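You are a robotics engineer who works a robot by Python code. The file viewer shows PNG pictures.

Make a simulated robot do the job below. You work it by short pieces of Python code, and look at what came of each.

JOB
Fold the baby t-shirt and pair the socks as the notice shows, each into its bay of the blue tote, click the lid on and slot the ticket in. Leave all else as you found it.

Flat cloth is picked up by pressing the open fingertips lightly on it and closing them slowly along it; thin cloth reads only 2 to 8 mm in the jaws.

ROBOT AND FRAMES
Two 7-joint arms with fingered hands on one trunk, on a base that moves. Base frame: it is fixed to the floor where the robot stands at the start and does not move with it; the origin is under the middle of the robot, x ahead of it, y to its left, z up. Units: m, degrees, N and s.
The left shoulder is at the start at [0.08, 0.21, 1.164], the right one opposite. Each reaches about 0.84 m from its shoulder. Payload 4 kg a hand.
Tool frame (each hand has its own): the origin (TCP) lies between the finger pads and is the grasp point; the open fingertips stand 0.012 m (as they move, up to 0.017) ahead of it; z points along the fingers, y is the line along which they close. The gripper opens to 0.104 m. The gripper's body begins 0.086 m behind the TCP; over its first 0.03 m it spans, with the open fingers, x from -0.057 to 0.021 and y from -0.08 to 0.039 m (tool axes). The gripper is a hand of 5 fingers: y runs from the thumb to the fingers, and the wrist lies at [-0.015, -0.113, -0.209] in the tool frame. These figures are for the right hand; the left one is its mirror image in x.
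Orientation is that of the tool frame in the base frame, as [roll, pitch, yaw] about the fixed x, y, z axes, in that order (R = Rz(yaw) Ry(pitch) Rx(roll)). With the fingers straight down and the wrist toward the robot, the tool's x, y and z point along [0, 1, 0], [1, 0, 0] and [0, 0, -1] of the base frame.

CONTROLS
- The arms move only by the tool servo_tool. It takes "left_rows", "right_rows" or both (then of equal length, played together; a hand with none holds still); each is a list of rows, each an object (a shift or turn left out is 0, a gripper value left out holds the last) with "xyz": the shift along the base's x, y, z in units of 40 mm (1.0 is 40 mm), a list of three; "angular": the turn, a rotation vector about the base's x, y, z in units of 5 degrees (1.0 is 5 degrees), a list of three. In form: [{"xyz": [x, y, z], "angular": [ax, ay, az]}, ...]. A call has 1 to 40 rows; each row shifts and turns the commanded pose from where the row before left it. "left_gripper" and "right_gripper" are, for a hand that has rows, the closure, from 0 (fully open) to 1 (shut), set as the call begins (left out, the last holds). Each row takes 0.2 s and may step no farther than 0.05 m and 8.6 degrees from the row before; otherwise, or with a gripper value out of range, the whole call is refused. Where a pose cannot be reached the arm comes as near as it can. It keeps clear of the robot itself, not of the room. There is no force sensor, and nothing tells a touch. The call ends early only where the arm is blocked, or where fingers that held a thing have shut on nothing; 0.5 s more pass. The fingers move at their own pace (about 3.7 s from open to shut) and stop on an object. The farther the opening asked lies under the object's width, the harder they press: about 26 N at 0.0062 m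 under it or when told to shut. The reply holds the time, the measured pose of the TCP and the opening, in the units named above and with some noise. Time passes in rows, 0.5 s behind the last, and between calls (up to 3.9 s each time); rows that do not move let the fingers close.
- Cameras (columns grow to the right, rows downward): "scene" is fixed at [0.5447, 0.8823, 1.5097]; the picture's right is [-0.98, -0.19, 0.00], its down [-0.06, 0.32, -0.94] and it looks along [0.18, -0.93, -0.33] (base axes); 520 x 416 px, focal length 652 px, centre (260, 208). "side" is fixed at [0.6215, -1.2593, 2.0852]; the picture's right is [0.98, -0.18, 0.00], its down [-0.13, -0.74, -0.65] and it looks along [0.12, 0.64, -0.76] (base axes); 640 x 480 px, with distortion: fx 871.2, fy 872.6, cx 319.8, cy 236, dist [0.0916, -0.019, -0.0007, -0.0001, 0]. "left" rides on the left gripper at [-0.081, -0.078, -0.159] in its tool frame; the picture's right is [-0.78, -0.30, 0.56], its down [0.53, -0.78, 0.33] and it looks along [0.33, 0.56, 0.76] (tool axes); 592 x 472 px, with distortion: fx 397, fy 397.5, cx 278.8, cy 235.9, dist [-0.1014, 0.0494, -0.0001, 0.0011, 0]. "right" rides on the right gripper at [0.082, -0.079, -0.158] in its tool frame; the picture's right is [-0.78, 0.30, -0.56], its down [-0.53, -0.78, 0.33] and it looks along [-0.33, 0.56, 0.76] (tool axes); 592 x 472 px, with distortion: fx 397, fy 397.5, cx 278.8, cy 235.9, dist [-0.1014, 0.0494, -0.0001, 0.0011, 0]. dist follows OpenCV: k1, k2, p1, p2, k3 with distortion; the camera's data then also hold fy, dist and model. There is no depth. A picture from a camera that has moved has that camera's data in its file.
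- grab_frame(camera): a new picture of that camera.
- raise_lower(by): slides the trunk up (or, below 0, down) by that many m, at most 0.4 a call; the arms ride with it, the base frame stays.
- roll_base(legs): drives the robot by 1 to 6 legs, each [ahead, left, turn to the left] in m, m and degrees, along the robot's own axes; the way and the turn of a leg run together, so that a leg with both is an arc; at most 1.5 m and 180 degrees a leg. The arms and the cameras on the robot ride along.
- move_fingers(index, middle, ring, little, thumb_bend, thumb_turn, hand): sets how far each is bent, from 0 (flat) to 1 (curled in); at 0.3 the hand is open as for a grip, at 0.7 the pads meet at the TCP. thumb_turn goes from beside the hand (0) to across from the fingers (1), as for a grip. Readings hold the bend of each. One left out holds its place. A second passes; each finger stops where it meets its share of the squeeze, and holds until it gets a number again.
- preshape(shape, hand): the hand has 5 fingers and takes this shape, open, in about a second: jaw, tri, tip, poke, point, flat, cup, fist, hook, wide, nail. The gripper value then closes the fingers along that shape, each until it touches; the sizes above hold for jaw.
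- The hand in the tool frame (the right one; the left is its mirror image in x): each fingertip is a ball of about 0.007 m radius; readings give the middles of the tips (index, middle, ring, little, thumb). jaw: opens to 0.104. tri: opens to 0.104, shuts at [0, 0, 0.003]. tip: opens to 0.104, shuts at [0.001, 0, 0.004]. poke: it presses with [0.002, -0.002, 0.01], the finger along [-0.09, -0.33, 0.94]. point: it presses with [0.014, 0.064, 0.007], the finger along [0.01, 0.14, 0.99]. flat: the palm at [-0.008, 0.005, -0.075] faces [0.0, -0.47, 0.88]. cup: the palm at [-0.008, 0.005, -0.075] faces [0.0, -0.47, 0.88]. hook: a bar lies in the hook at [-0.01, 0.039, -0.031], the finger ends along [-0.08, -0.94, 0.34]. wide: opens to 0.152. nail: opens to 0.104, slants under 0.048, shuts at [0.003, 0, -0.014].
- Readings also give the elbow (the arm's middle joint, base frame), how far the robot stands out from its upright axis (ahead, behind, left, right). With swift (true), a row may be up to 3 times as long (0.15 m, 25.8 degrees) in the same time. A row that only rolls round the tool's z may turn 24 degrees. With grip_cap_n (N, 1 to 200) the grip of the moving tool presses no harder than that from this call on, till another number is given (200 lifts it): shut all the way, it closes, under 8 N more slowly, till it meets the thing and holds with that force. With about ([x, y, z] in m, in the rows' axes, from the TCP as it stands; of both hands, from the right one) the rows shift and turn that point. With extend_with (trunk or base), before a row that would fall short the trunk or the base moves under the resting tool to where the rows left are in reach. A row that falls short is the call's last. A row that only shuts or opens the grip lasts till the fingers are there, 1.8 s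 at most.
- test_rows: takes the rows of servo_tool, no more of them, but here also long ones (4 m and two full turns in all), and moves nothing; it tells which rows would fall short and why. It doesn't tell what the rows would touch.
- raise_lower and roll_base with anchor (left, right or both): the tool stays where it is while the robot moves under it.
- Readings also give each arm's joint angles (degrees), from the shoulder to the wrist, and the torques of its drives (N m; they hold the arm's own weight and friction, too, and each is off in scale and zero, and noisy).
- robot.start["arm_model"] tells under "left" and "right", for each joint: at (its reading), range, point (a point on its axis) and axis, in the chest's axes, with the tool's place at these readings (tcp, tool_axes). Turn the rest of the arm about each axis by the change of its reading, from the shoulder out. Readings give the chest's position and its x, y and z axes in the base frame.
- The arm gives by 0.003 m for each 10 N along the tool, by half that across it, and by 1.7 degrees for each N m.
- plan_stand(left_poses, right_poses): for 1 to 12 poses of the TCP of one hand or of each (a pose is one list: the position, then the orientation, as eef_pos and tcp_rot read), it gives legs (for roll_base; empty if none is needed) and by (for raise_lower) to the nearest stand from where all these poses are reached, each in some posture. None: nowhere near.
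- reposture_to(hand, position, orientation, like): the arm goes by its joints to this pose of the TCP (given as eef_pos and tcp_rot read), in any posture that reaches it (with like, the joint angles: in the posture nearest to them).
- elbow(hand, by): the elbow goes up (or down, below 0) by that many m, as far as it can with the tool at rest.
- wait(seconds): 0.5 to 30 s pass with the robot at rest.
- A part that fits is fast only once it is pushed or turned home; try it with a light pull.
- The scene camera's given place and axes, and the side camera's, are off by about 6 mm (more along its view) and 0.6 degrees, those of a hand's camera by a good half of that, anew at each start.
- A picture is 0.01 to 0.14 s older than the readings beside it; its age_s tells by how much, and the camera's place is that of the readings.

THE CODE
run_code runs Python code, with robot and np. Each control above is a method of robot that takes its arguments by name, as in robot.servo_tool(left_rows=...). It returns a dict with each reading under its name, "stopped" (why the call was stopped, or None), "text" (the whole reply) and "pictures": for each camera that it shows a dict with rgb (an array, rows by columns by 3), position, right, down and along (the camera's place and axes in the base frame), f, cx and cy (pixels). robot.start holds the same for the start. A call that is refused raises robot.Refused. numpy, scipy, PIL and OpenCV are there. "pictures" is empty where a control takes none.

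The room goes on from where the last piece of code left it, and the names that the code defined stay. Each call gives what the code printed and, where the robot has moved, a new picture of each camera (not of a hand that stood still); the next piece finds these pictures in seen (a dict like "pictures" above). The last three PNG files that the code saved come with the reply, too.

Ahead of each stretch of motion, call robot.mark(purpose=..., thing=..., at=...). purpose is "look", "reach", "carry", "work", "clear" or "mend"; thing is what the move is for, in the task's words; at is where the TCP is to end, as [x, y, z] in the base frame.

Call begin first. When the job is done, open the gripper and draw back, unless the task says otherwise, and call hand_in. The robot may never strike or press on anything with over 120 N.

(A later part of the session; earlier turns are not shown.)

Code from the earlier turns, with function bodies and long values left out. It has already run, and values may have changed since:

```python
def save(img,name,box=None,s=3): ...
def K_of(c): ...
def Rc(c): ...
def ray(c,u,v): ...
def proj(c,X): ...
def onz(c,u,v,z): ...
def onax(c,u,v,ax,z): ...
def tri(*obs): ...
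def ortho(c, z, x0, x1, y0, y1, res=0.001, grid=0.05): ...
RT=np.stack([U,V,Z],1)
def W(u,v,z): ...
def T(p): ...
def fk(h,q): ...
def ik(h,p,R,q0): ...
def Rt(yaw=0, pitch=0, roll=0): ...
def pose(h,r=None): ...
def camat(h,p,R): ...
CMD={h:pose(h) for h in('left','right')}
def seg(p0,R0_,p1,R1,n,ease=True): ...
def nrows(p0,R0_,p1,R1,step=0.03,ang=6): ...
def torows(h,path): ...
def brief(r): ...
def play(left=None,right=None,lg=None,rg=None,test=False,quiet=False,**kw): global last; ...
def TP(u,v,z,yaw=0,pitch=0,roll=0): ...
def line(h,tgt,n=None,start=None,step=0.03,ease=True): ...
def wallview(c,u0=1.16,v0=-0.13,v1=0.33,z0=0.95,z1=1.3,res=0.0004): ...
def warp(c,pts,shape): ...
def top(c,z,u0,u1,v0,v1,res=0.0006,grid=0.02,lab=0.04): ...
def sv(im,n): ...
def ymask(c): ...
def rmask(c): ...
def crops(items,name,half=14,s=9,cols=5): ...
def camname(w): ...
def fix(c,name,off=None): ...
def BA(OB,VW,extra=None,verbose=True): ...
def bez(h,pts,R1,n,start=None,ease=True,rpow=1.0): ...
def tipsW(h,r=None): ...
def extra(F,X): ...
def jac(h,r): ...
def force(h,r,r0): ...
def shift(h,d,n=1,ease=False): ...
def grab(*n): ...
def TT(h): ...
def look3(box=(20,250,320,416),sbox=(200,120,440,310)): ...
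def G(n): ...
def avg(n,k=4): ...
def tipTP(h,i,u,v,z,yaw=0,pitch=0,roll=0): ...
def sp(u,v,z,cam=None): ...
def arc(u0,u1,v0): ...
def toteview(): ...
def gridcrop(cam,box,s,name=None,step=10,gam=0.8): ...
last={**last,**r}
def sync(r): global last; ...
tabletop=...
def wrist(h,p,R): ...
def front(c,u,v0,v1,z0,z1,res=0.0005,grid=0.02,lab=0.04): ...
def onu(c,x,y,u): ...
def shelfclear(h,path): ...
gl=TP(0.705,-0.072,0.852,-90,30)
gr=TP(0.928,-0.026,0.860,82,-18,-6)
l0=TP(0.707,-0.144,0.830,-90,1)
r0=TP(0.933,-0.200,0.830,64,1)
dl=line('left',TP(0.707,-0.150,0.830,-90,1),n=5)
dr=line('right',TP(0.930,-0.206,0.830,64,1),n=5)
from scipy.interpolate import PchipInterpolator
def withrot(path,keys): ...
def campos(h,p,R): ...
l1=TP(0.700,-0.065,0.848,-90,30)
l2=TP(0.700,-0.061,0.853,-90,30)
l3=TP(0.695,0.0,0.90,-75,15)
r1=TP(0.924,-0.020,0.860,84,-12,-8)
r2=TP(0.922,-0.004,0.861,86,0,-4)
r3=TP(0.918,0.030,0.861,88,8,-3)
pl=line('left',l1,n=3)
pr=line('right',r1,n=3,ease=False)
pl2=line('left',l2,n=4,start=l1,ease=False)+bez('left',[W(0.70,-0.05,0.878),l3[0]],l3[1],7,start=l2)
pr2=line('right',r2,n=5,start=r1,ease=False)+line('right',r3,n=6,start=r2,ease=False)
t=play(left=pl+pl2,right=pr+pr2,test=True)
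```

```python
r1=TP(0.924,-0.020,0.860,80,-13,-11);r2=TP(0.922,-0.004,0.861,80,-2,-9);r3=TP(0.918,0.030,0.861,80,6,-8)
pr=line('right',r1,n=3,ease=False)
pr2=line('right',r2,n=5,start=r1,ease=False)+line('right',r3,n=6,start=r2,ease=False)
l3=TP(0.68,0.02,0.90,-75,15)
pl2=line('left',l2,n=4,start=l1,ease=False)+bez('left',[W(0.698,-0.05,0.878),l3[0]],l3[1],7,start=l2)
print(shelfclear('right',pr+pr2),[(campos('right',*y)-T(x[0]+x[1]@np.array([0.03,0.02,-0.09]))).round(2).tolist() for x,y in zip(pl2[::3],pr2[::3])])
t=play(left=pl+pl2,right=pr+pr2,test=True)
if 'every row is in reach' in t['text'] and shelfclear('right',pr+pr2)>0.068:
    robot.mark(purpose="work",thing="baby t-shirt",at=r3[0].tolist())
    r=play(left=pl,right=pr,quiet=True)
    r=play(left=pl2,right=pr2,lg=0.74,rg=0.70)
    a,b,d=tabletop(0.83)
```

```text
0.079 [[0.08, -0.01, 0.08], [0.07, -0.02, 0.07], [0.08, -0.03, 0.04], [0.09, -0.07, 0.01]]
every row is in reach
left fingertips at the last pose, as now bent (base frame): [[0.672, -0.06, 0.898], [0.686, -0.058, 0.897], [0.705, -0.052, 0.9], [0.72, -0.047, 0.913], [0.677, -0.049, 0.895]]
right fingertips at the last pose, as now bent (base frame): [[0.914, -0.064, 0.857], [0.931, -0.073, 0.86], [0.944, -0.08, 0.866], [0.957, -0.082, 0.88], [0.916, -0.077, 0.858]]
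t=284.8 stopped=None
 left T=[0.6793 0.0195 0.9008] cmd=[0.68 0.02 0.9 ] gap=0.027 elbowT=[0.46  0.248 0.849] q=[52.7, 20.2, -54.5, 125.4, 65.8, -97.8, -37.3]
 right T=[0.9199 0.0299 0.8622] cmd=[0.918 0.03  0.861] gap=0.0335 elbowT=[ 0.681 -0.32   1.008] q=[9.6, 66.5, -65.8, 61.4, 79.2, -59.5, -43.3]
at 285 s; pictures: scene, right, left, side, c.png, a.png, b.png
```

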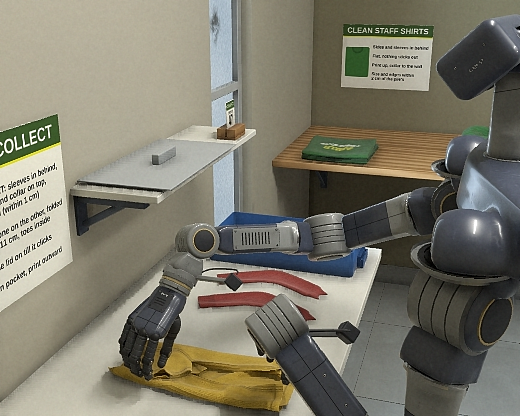

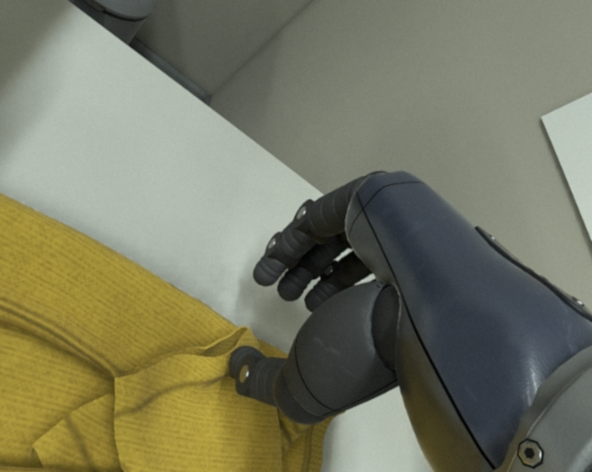

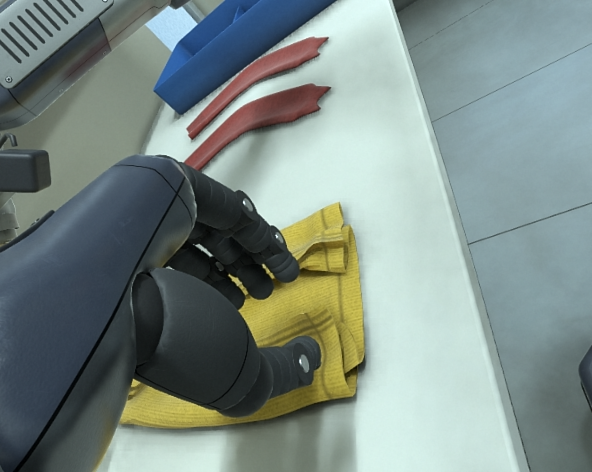

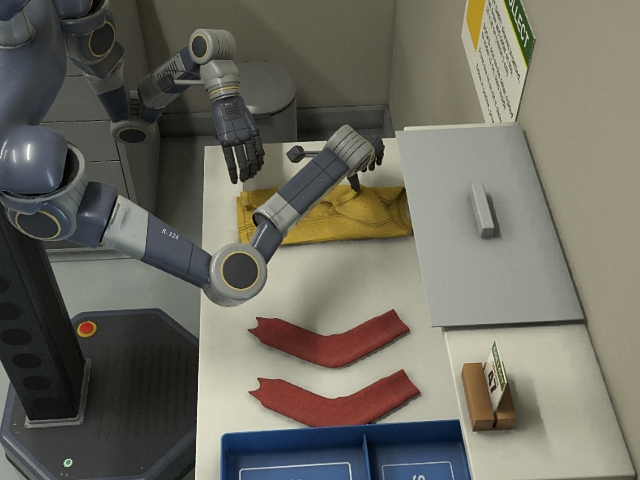

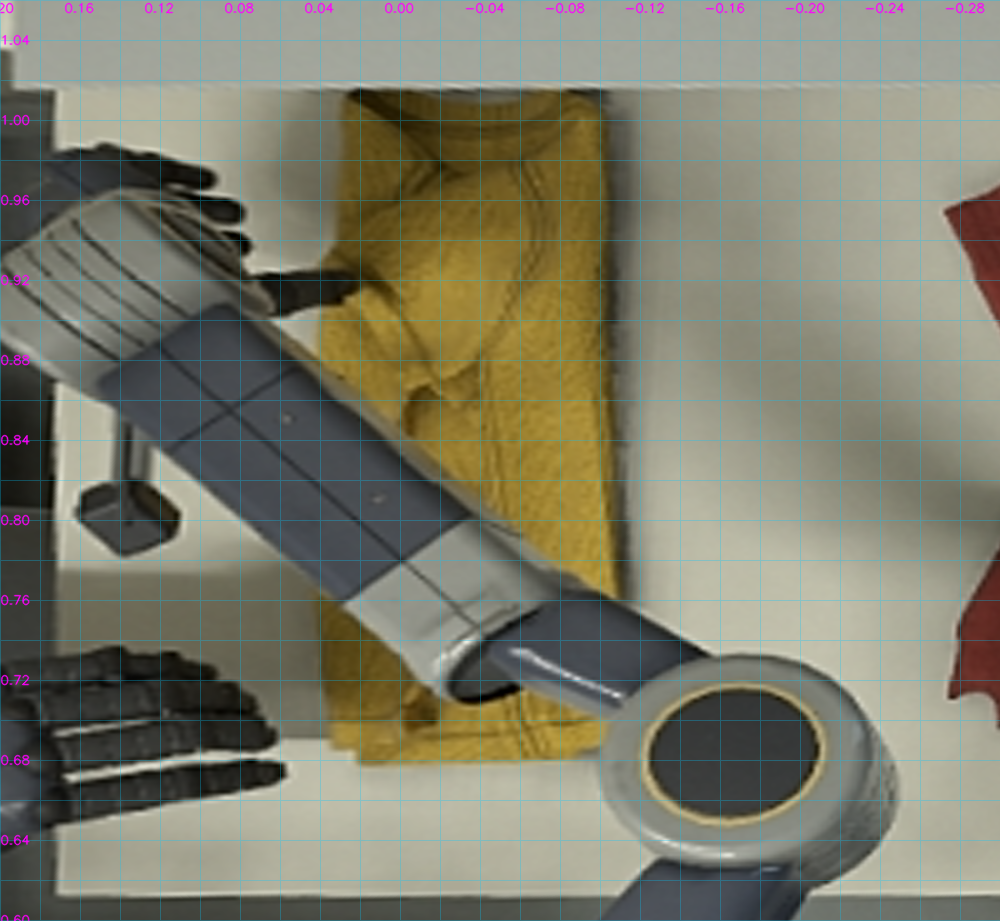

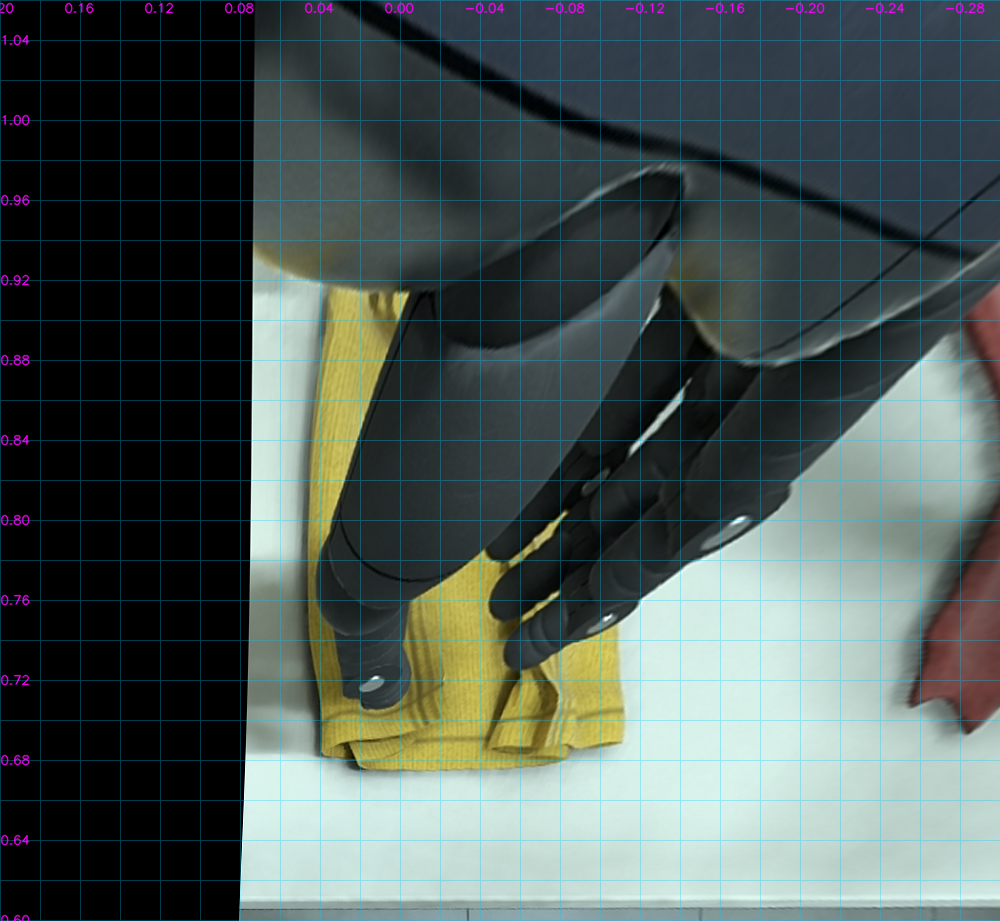

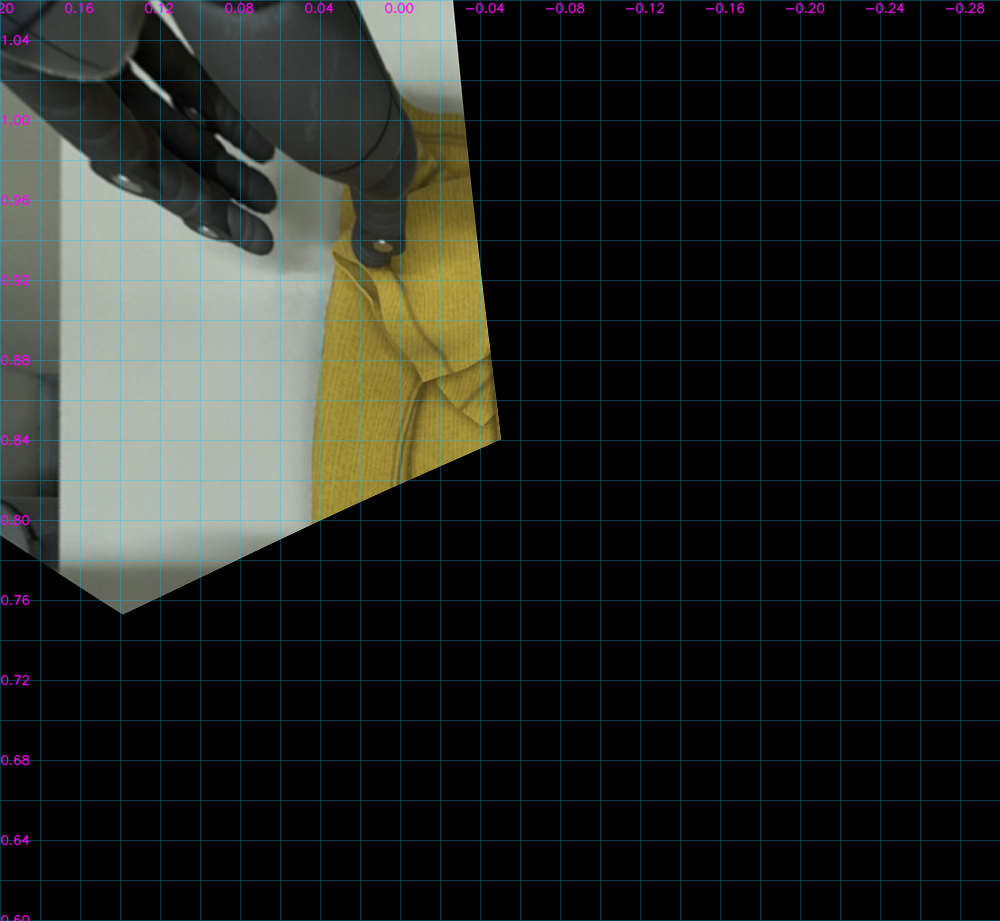

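```python
k0=tipTP('right',4,0.928,-0.052,0.850,78,13,-3);k1=tipTP('right',4,0.928,-0.054,0.8335,78,13,-3);k2=tipTP('right',4,0.928,-0.076,0.8335,78,13,-3)
pr=bez('right',[W(0.92,0.03,0.885),k0[0]+W(0,0.005,0.03),k1[0]],k1[1],9)+line('right',k2,n=5,start=k1,ease=False)
print(shelfclear('right',pr),T(k2[0]))
t=play(right=pr,test=True)
if 'every row is in reach' in t['text'] and shelfclear('right',pr)>0.068:
    robot.mark(purpose="work",thing="baby t-shirt",at=k2[0].tolist())
    r=play(right=pr)
    a,b,d=tabletop(0.83)
```

```text
0.073 [ 0.933  -0.0546  0.8417]
every row is in reach
right fingertips at the last pose, as now bent (base frame): [[0.925, -0.133, 0.844], [0.941, -0.138, 0.845], [0.955, -0.144, 0.849], [0.97, -0.15, 0.862], [0.916, -0.179, 0.834]]
t=288.1 stopped=None
 left T=[0.6792 0.0193 0.9015] cmd=[0.68 0.02 0.9 ] gap=0.027 elbowT=[0.461 0.248 0.849] q=[52.6, 20.3, -54.4, 125.4, 65.9, -97.8, -37.2]
 right T=[ 0.9352 -0.054   0.8429] cmd=[ 0.933  -0.0546  0.8417] gap=0.0316 elbowT=[ 0.65  -0.364  0.979] q=[20.7, 60.6, -61.3, 58.9, 89.1, -63.1, -58.8]
at 288 s; pictures: scene, right, side, c.png, a.png, b.png
```

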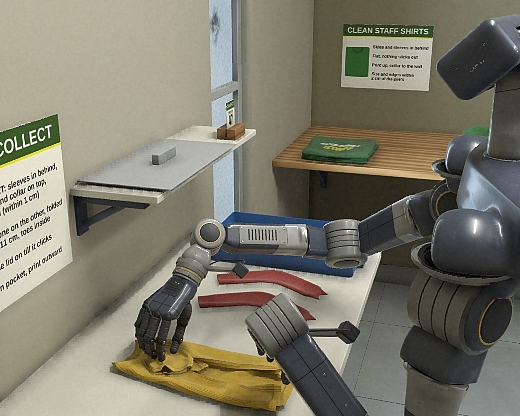

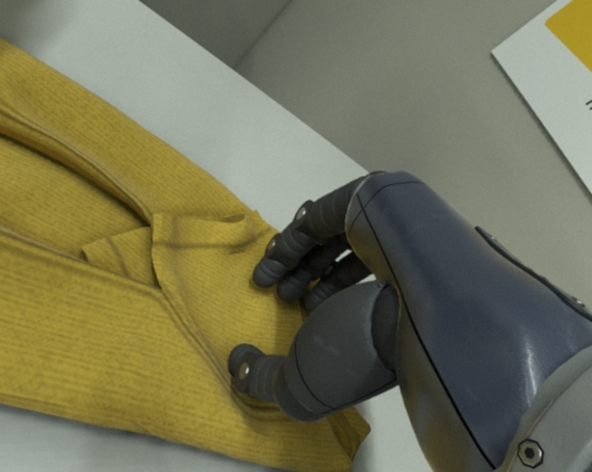

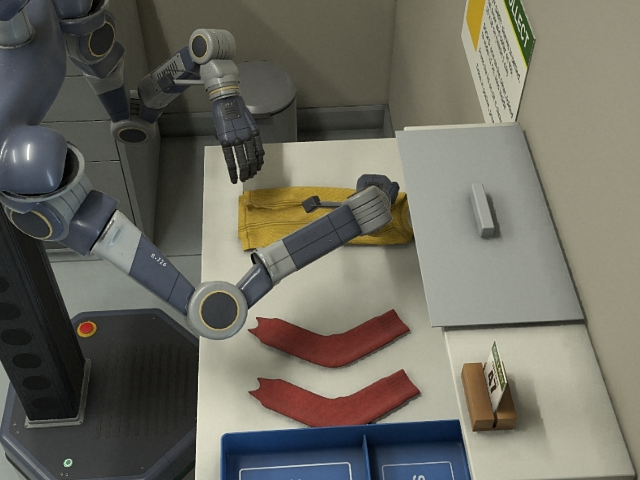

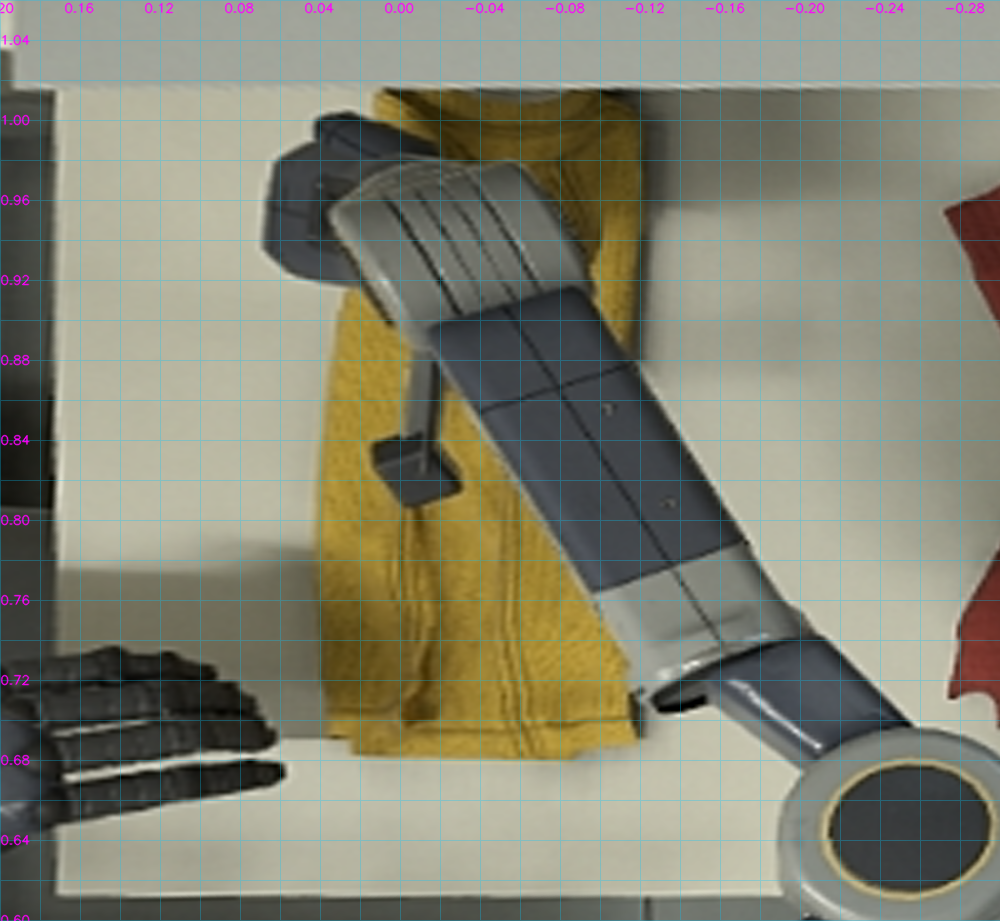

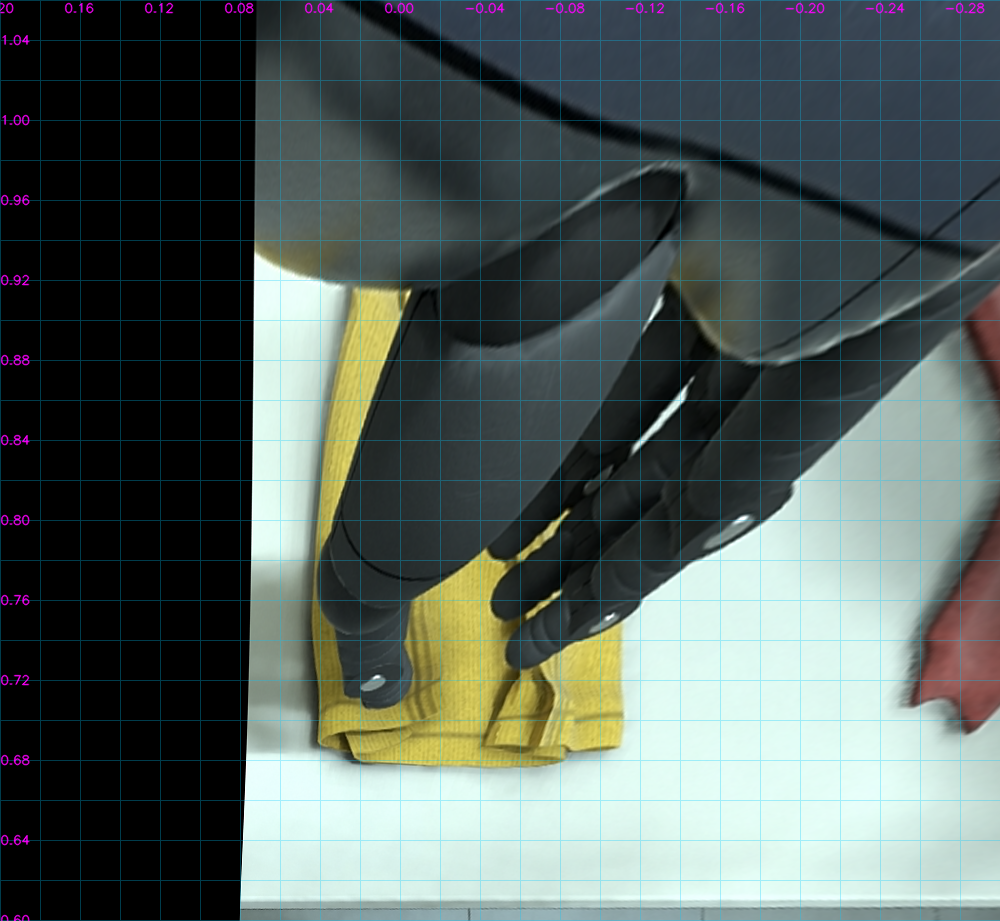

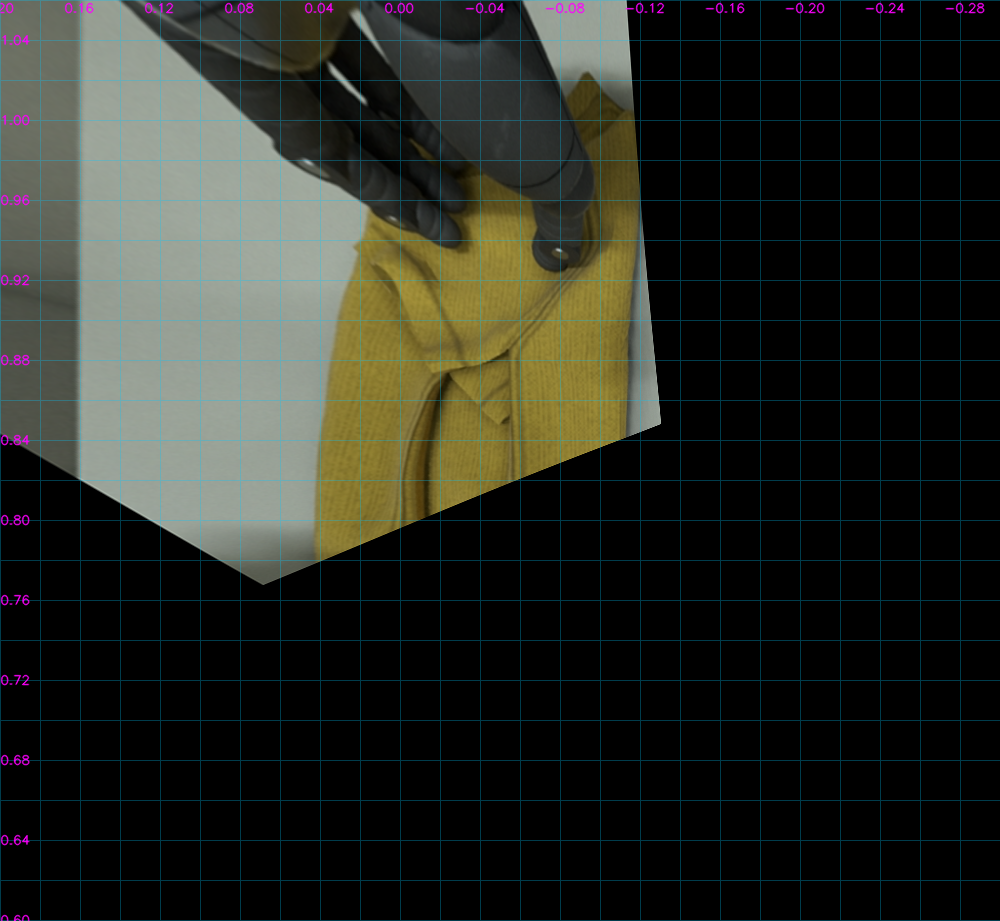

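```python
ref=dict(last)
R_=RT@Rt(68,2.3,-12)
th=np.array([0,-0.041,0.003]);ix=np.array([0.006,0.040,0.004])
p_=W(0.944,-0.088,0.8292)-R_@th
print('tcp',T(p_),'index',T(p_+R_@ix),'middle',T(p_+R_@np.array([-0.011,0.040,0.004])))
up=(p_+W(0,0,0.024),R_)
pr=bez('right',[CMD['right'][0]+W(0,0,0.025),up[0]+W(0,0,0.008),up[0]],R_,7)
print(shelfclear('right',pr))
t=play(right=pr+[(p_,R_)],test=True)
if 'every row is in reach' in t['text'] and shelfclear('right',pr)>0.068:
    robot.mark(purpose="work",thing="baby t-shirt",at=p_.tolist())
    r=play(right=pr[:2],quiet=True)
    r=play(right=pr[2:],rg=0.36)
    print(T(tipsW('right')).round(4))
    a,b,d=tabletop(0.832)
```

```text
tcp [ 0.9584 -0.0498  0.8337] index [ 0.9685 -0.0105  0.8302] middle [ 0.9839 -0.0168  0.8337]
0.077
every row is in reach
right fingertips at the last pose, as now bent (base frame): [[0.955, -0.133, 0.83], [0.97, -0.14, 0.834], [0.983, -0.147, 0.841], [0.995, -0.152, 0.856], [0.939, -0.176, 0.831]]
t=290.2 stopped=None
 left T=[0.6793 0.0193 0.9014] cmd=[0.68 0.02 0.9 ] gap=0.027 elbowT=[0.461 0.247 0.85 ] q=[52.7, 20.1, -54.5, 125.3, 65.7, -97.9, -37.5]
 right T=[ 0.9604 -0.0497  0.8594] cmd=[ 0.9584 -0.0498  0.8577] gap=0.0656 elbowT=[ 0.672 -0.358  1.015] q=[17.9, 67.6, -69.3, 64.5, 71.2, -57.7, -34.7]
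[[ 0.9709 -0.0099  0.8559]
 [ 0.9861 -0.0158  0.8599]
 [ 1.0001 -0.0222  0.8666]
 [ 1.0133 -0.0251  0.8817]
 [ 0.9463 -0.0884  0.8546]]
at 290 s; pictures: scene, right, side, c.png, a.png, b.png
```

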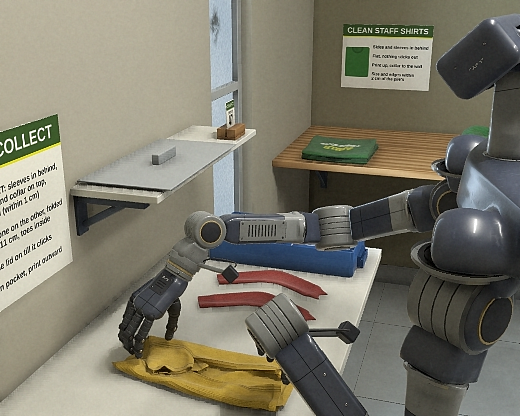

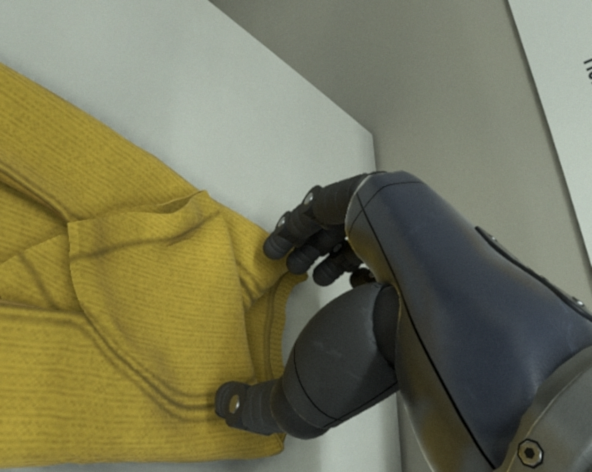

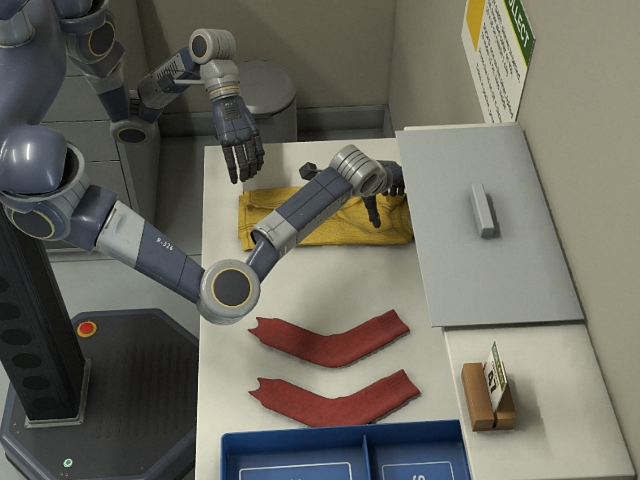

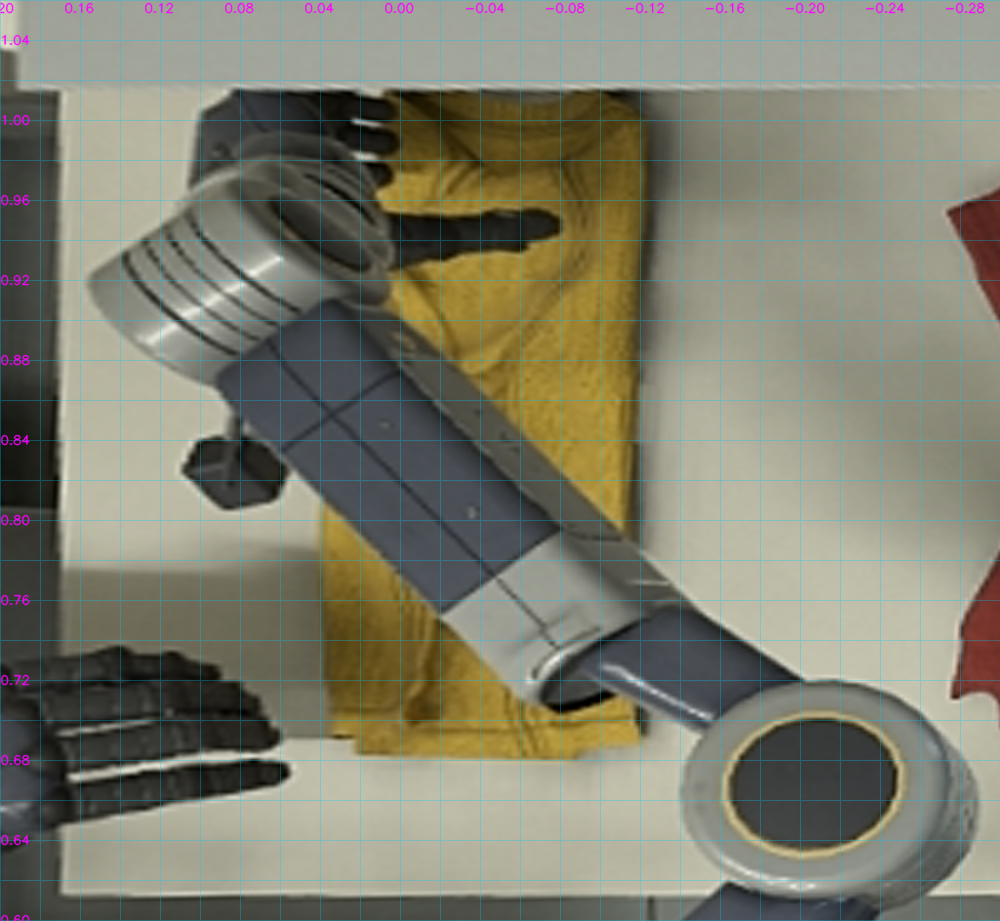

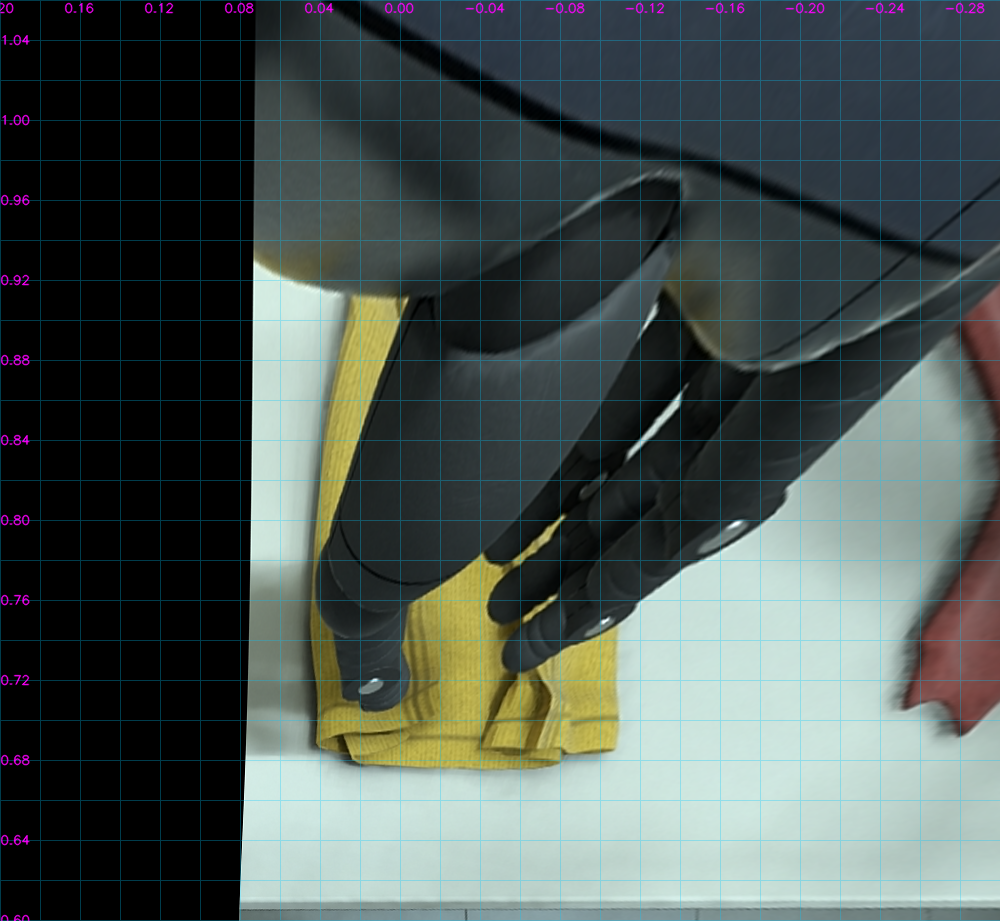

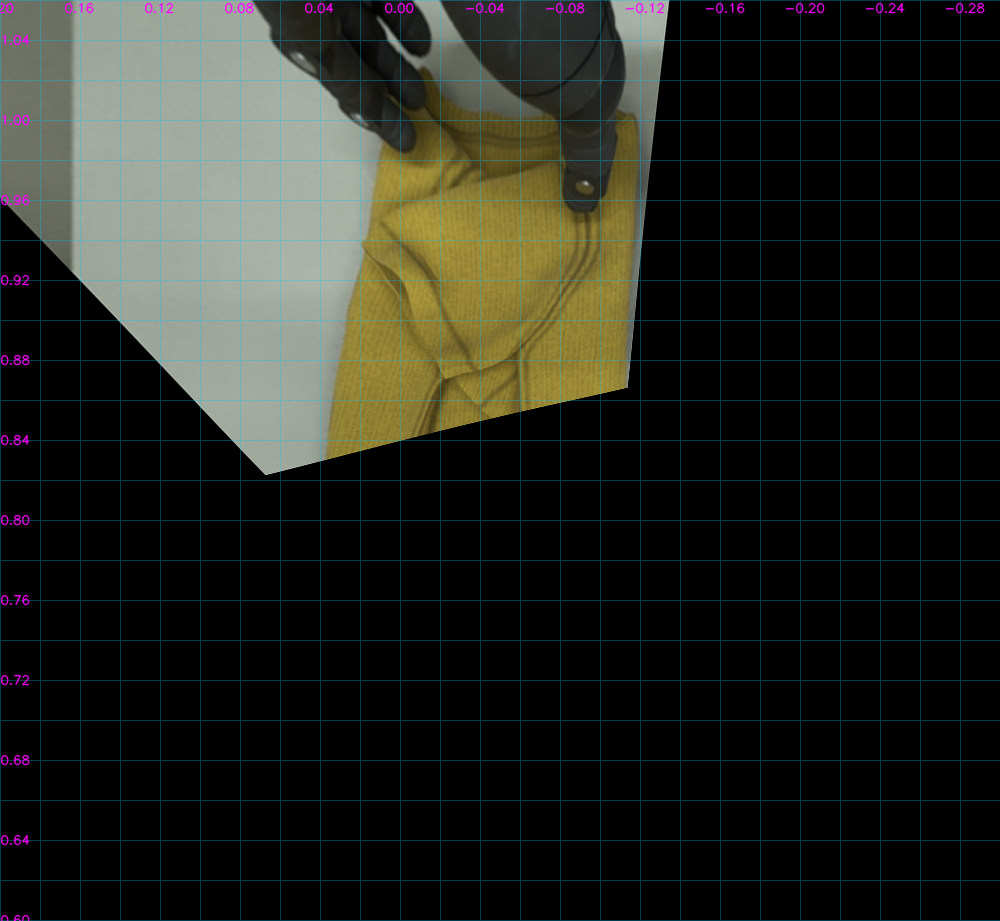

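```python
ref=dict(last)
q=p_+W(0.006,-0.003,-0.0005)
robot.mark(purpose="work",thing="baby t-shirt",at=q.tolist())
r=play(right=line('right',(q,R_),n=5));print(force('right',r,ref).round(1),T(tipsW('right')).round(4))
pr=shift('right',(-0.003,0.009,0),5)
r=play(right=pr,rg=0.09);print(force('right',r,ref).round(1),T(tipsW('right')).round(4))
b=avg('right',3);d=avg('side',4)
sv(top(b,0.83,0.80,1.06,-0.16,0.08,res=0.0003),'b.png');sv(top(d,0.83,0.66,1.06,-0.16,0.08,res=0.0004),'c.png')
```

```text
t=291.4 stopped=None
 left T=[0.679  0.0194 0.9016] cmd=[0.68 0.02 0.9 ] gap=0.027 elbowT=[0.461 0.247 0.85 ] q=[52.7, 20.1, -54.5, 125.3, 65.7, -97.8, -37.5]
 right T=[ 0.9658 -0.052   0.8359] cmd=[ 0.9644 -0.0528  0.8332] gap=0.0656 elbowT=[ 0.668 -0.353  1.004] q=[17.2, 65.4, -69.2, 61.5, 71.0, -55.5, -37.8]
[-1.4 -0.8  3.5] [[ 0.9762 -0.0122  0.8325]
 [ 0.9915 -0.0181  0.8365]
 [ 1.0054 -0.0245  0.8432]
 [ 1.0186 -0.0274  0.8582]
 [ 0.9517 -0.0908  0.8311]]
t=292.8 stopped=None
 left T=[0.6792 0.0193 0.9015] cmd=[0.68 0.02 0.9 ] gap=0.027 elbowT=[0.461 0.247 0.85 ] q=[52.7, 20.1, -54.5, 125.3, 65.8, -97.8, -37.5]
 right T=[ 0.963  -0.043   0.8351] cmd=[ 0.9614 -0.0438  0.8332] gap=0.0923 elbowT=[ 0.671 -0.349  1.004] q=[16.2, 65.3, -69.4, 61.7, 70.1, -55.3, -36.3]
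[ 0.7 -0.4  0.9] [[ 0.9791  0.01    0.8324]
 [ 0.9936  0.0027  0.8359]
 [ 1.007  -0.0024  0.8419]
 [ 1.0162 -0.0093  0.8617]
 [ 0.9422 -0.0946  0.8304]]
at 293 s; pictures: scene, right, side, b.png, c.png
```

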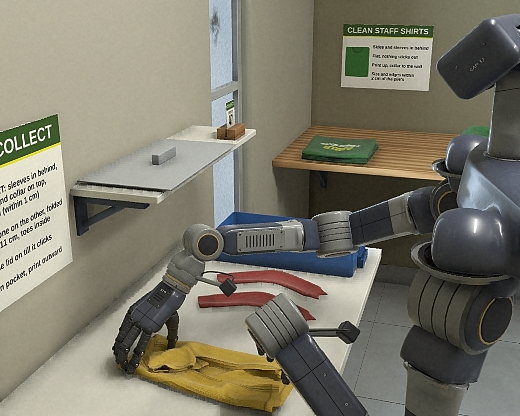

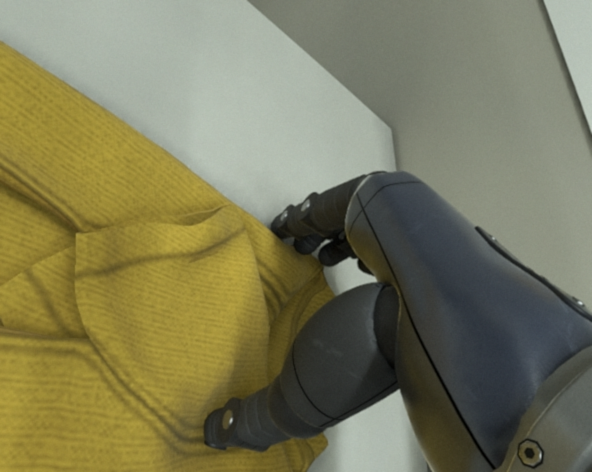

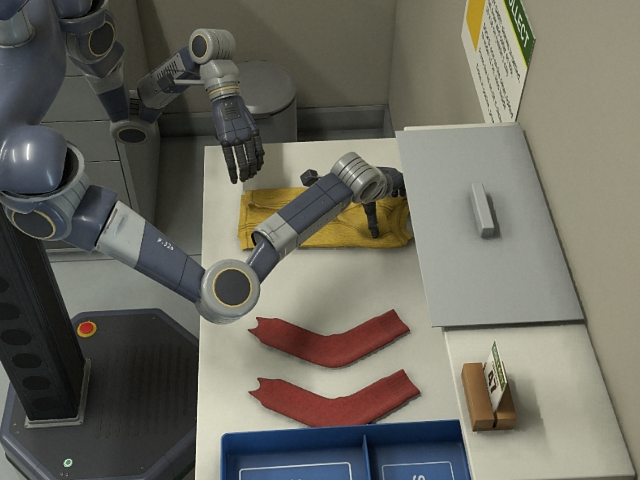

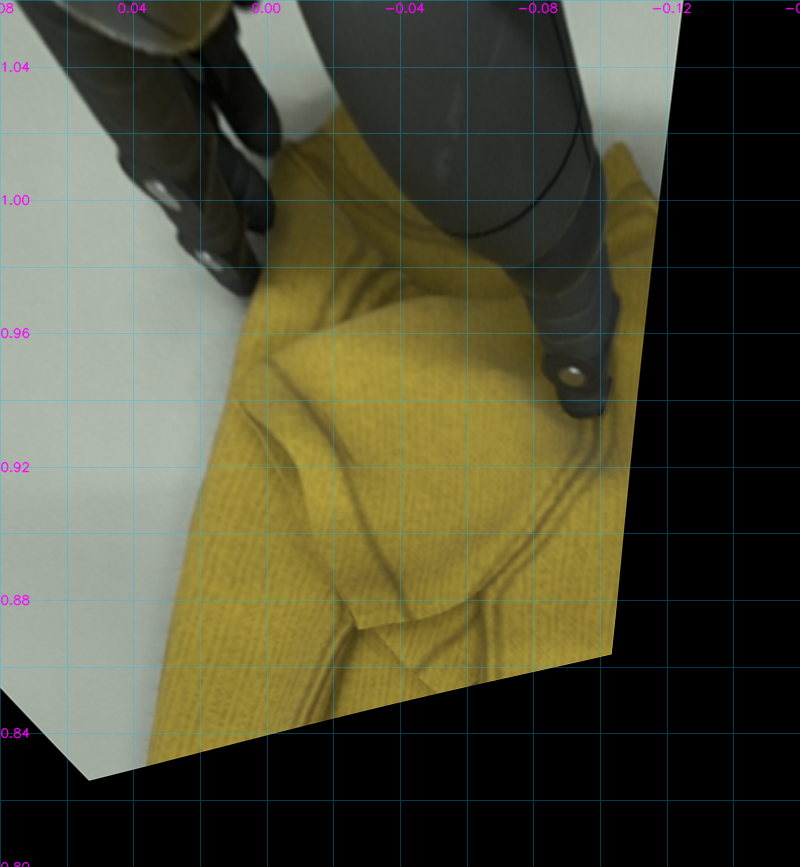

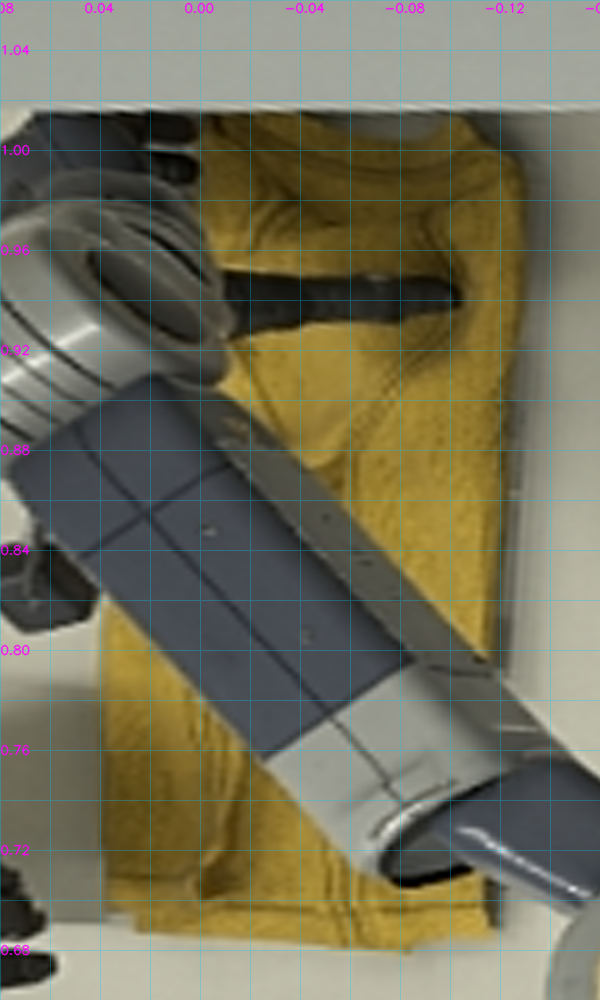

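```python
print(wrist('left',*TP(0.7,0,0.83,-27,0,-6)),wrist('left',*TP(0.7,0,0.83,-27,0,6)))
gl=TP(0.709,0.014,0.862,-29,1,-6);gr=TP(0.703,-0.092,0.862,25,1,6)
print(campos('left',*gl),campos('right',*gr))
pr=shift('right',(0,0,0.022),2)
pr+=bez('right',[W(0.955,-0.055,0.895),W(0.74,-0.13,0.905),W(0.703,-0.10,0.885),gr[0]],gr[1],14,start=pr[-1])
pl=[CMD['left']]*2+bez('left',[W(0.695,0.035,0.90),W(0.709,0.02,0.885),gl[0]],gl[1],14)
t=play(left=pl,right=pr,test=True)
if 'every row is in reach' in t['text']:
    robot.mark(purpose="reach",thing="baby t-shirt",at=gr[0].tolist())
    r=play(right=pr[:2],quiet=True)
    r=play(left=pl[2:],right=pr[2:],lg=0.70,rg=0.70)
    a,b,d=tabletop(0.828)
    print(T(tipsW('left')).round(3),T(tipsW('right')).round(3))
```

```text
[0.616  0.0841 1.0363] [0.5962 0.0451 1.0394]
[ 0.6073 -0.0029  1.0272] [ 0.6023 -0.0672  1.0273]
every row is in reach
left fingertips at the last pose, as now bent (base frame): [[0.719, -0.082, 0.86], [0.729, -0.069, 0.858], [0.738, -0.055, 0.861], [0.75, -0.042, 0.871], [0.688, -0.053, 0.86]]
right fingertips at the last pose, as now bent (base frame): [[0.74, -0.145, 0.861], [0.745, -0.161, 0.859], [0.75, -0.177, 0.86], [0.754, -0.193, 0.877], [0.639, -0.185, 0.859]]
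t=297.1 stopped=None
 left T=[0.709  0.0129 0.8628] cmd=[0.709 0.014 0.862] gap=0.0302 elbowT=[0.466 0.228 0.845] q=[40.0, 16.6, -62.9, 128.6, 20.3, -96.0, 9.9]
 right T=[ 0.7042 -0.0919  0.8635] cmd=[ 0.703 -0.092  0.862] gap=0.0327 elbowT=[ 0.538 -0.424  0.918] q=[48.6, 43.7, -89.2, 129.3, 28.7, -85.8, 42.3]
[[ 0.726 -0.003  0.86 ]
 [ 0.735  0.011  0.859]
 [ 0.742  0.026  0.86 ]
 [ 0.752  0.04   0.871]
 [ 0.688  0.025  0.86 ]] [[ 0.721 -0.077  0.861]
 [ 0.729 -0.092  0.859]
 [ 0.738 -0.106  0.86 ]
 [ 0.745 -0.12   0.872]
 [ 0.683 -0.101  0.861]]
at 297 s; pictures: scene, right, left, side, c.png, a.png, b.png
```

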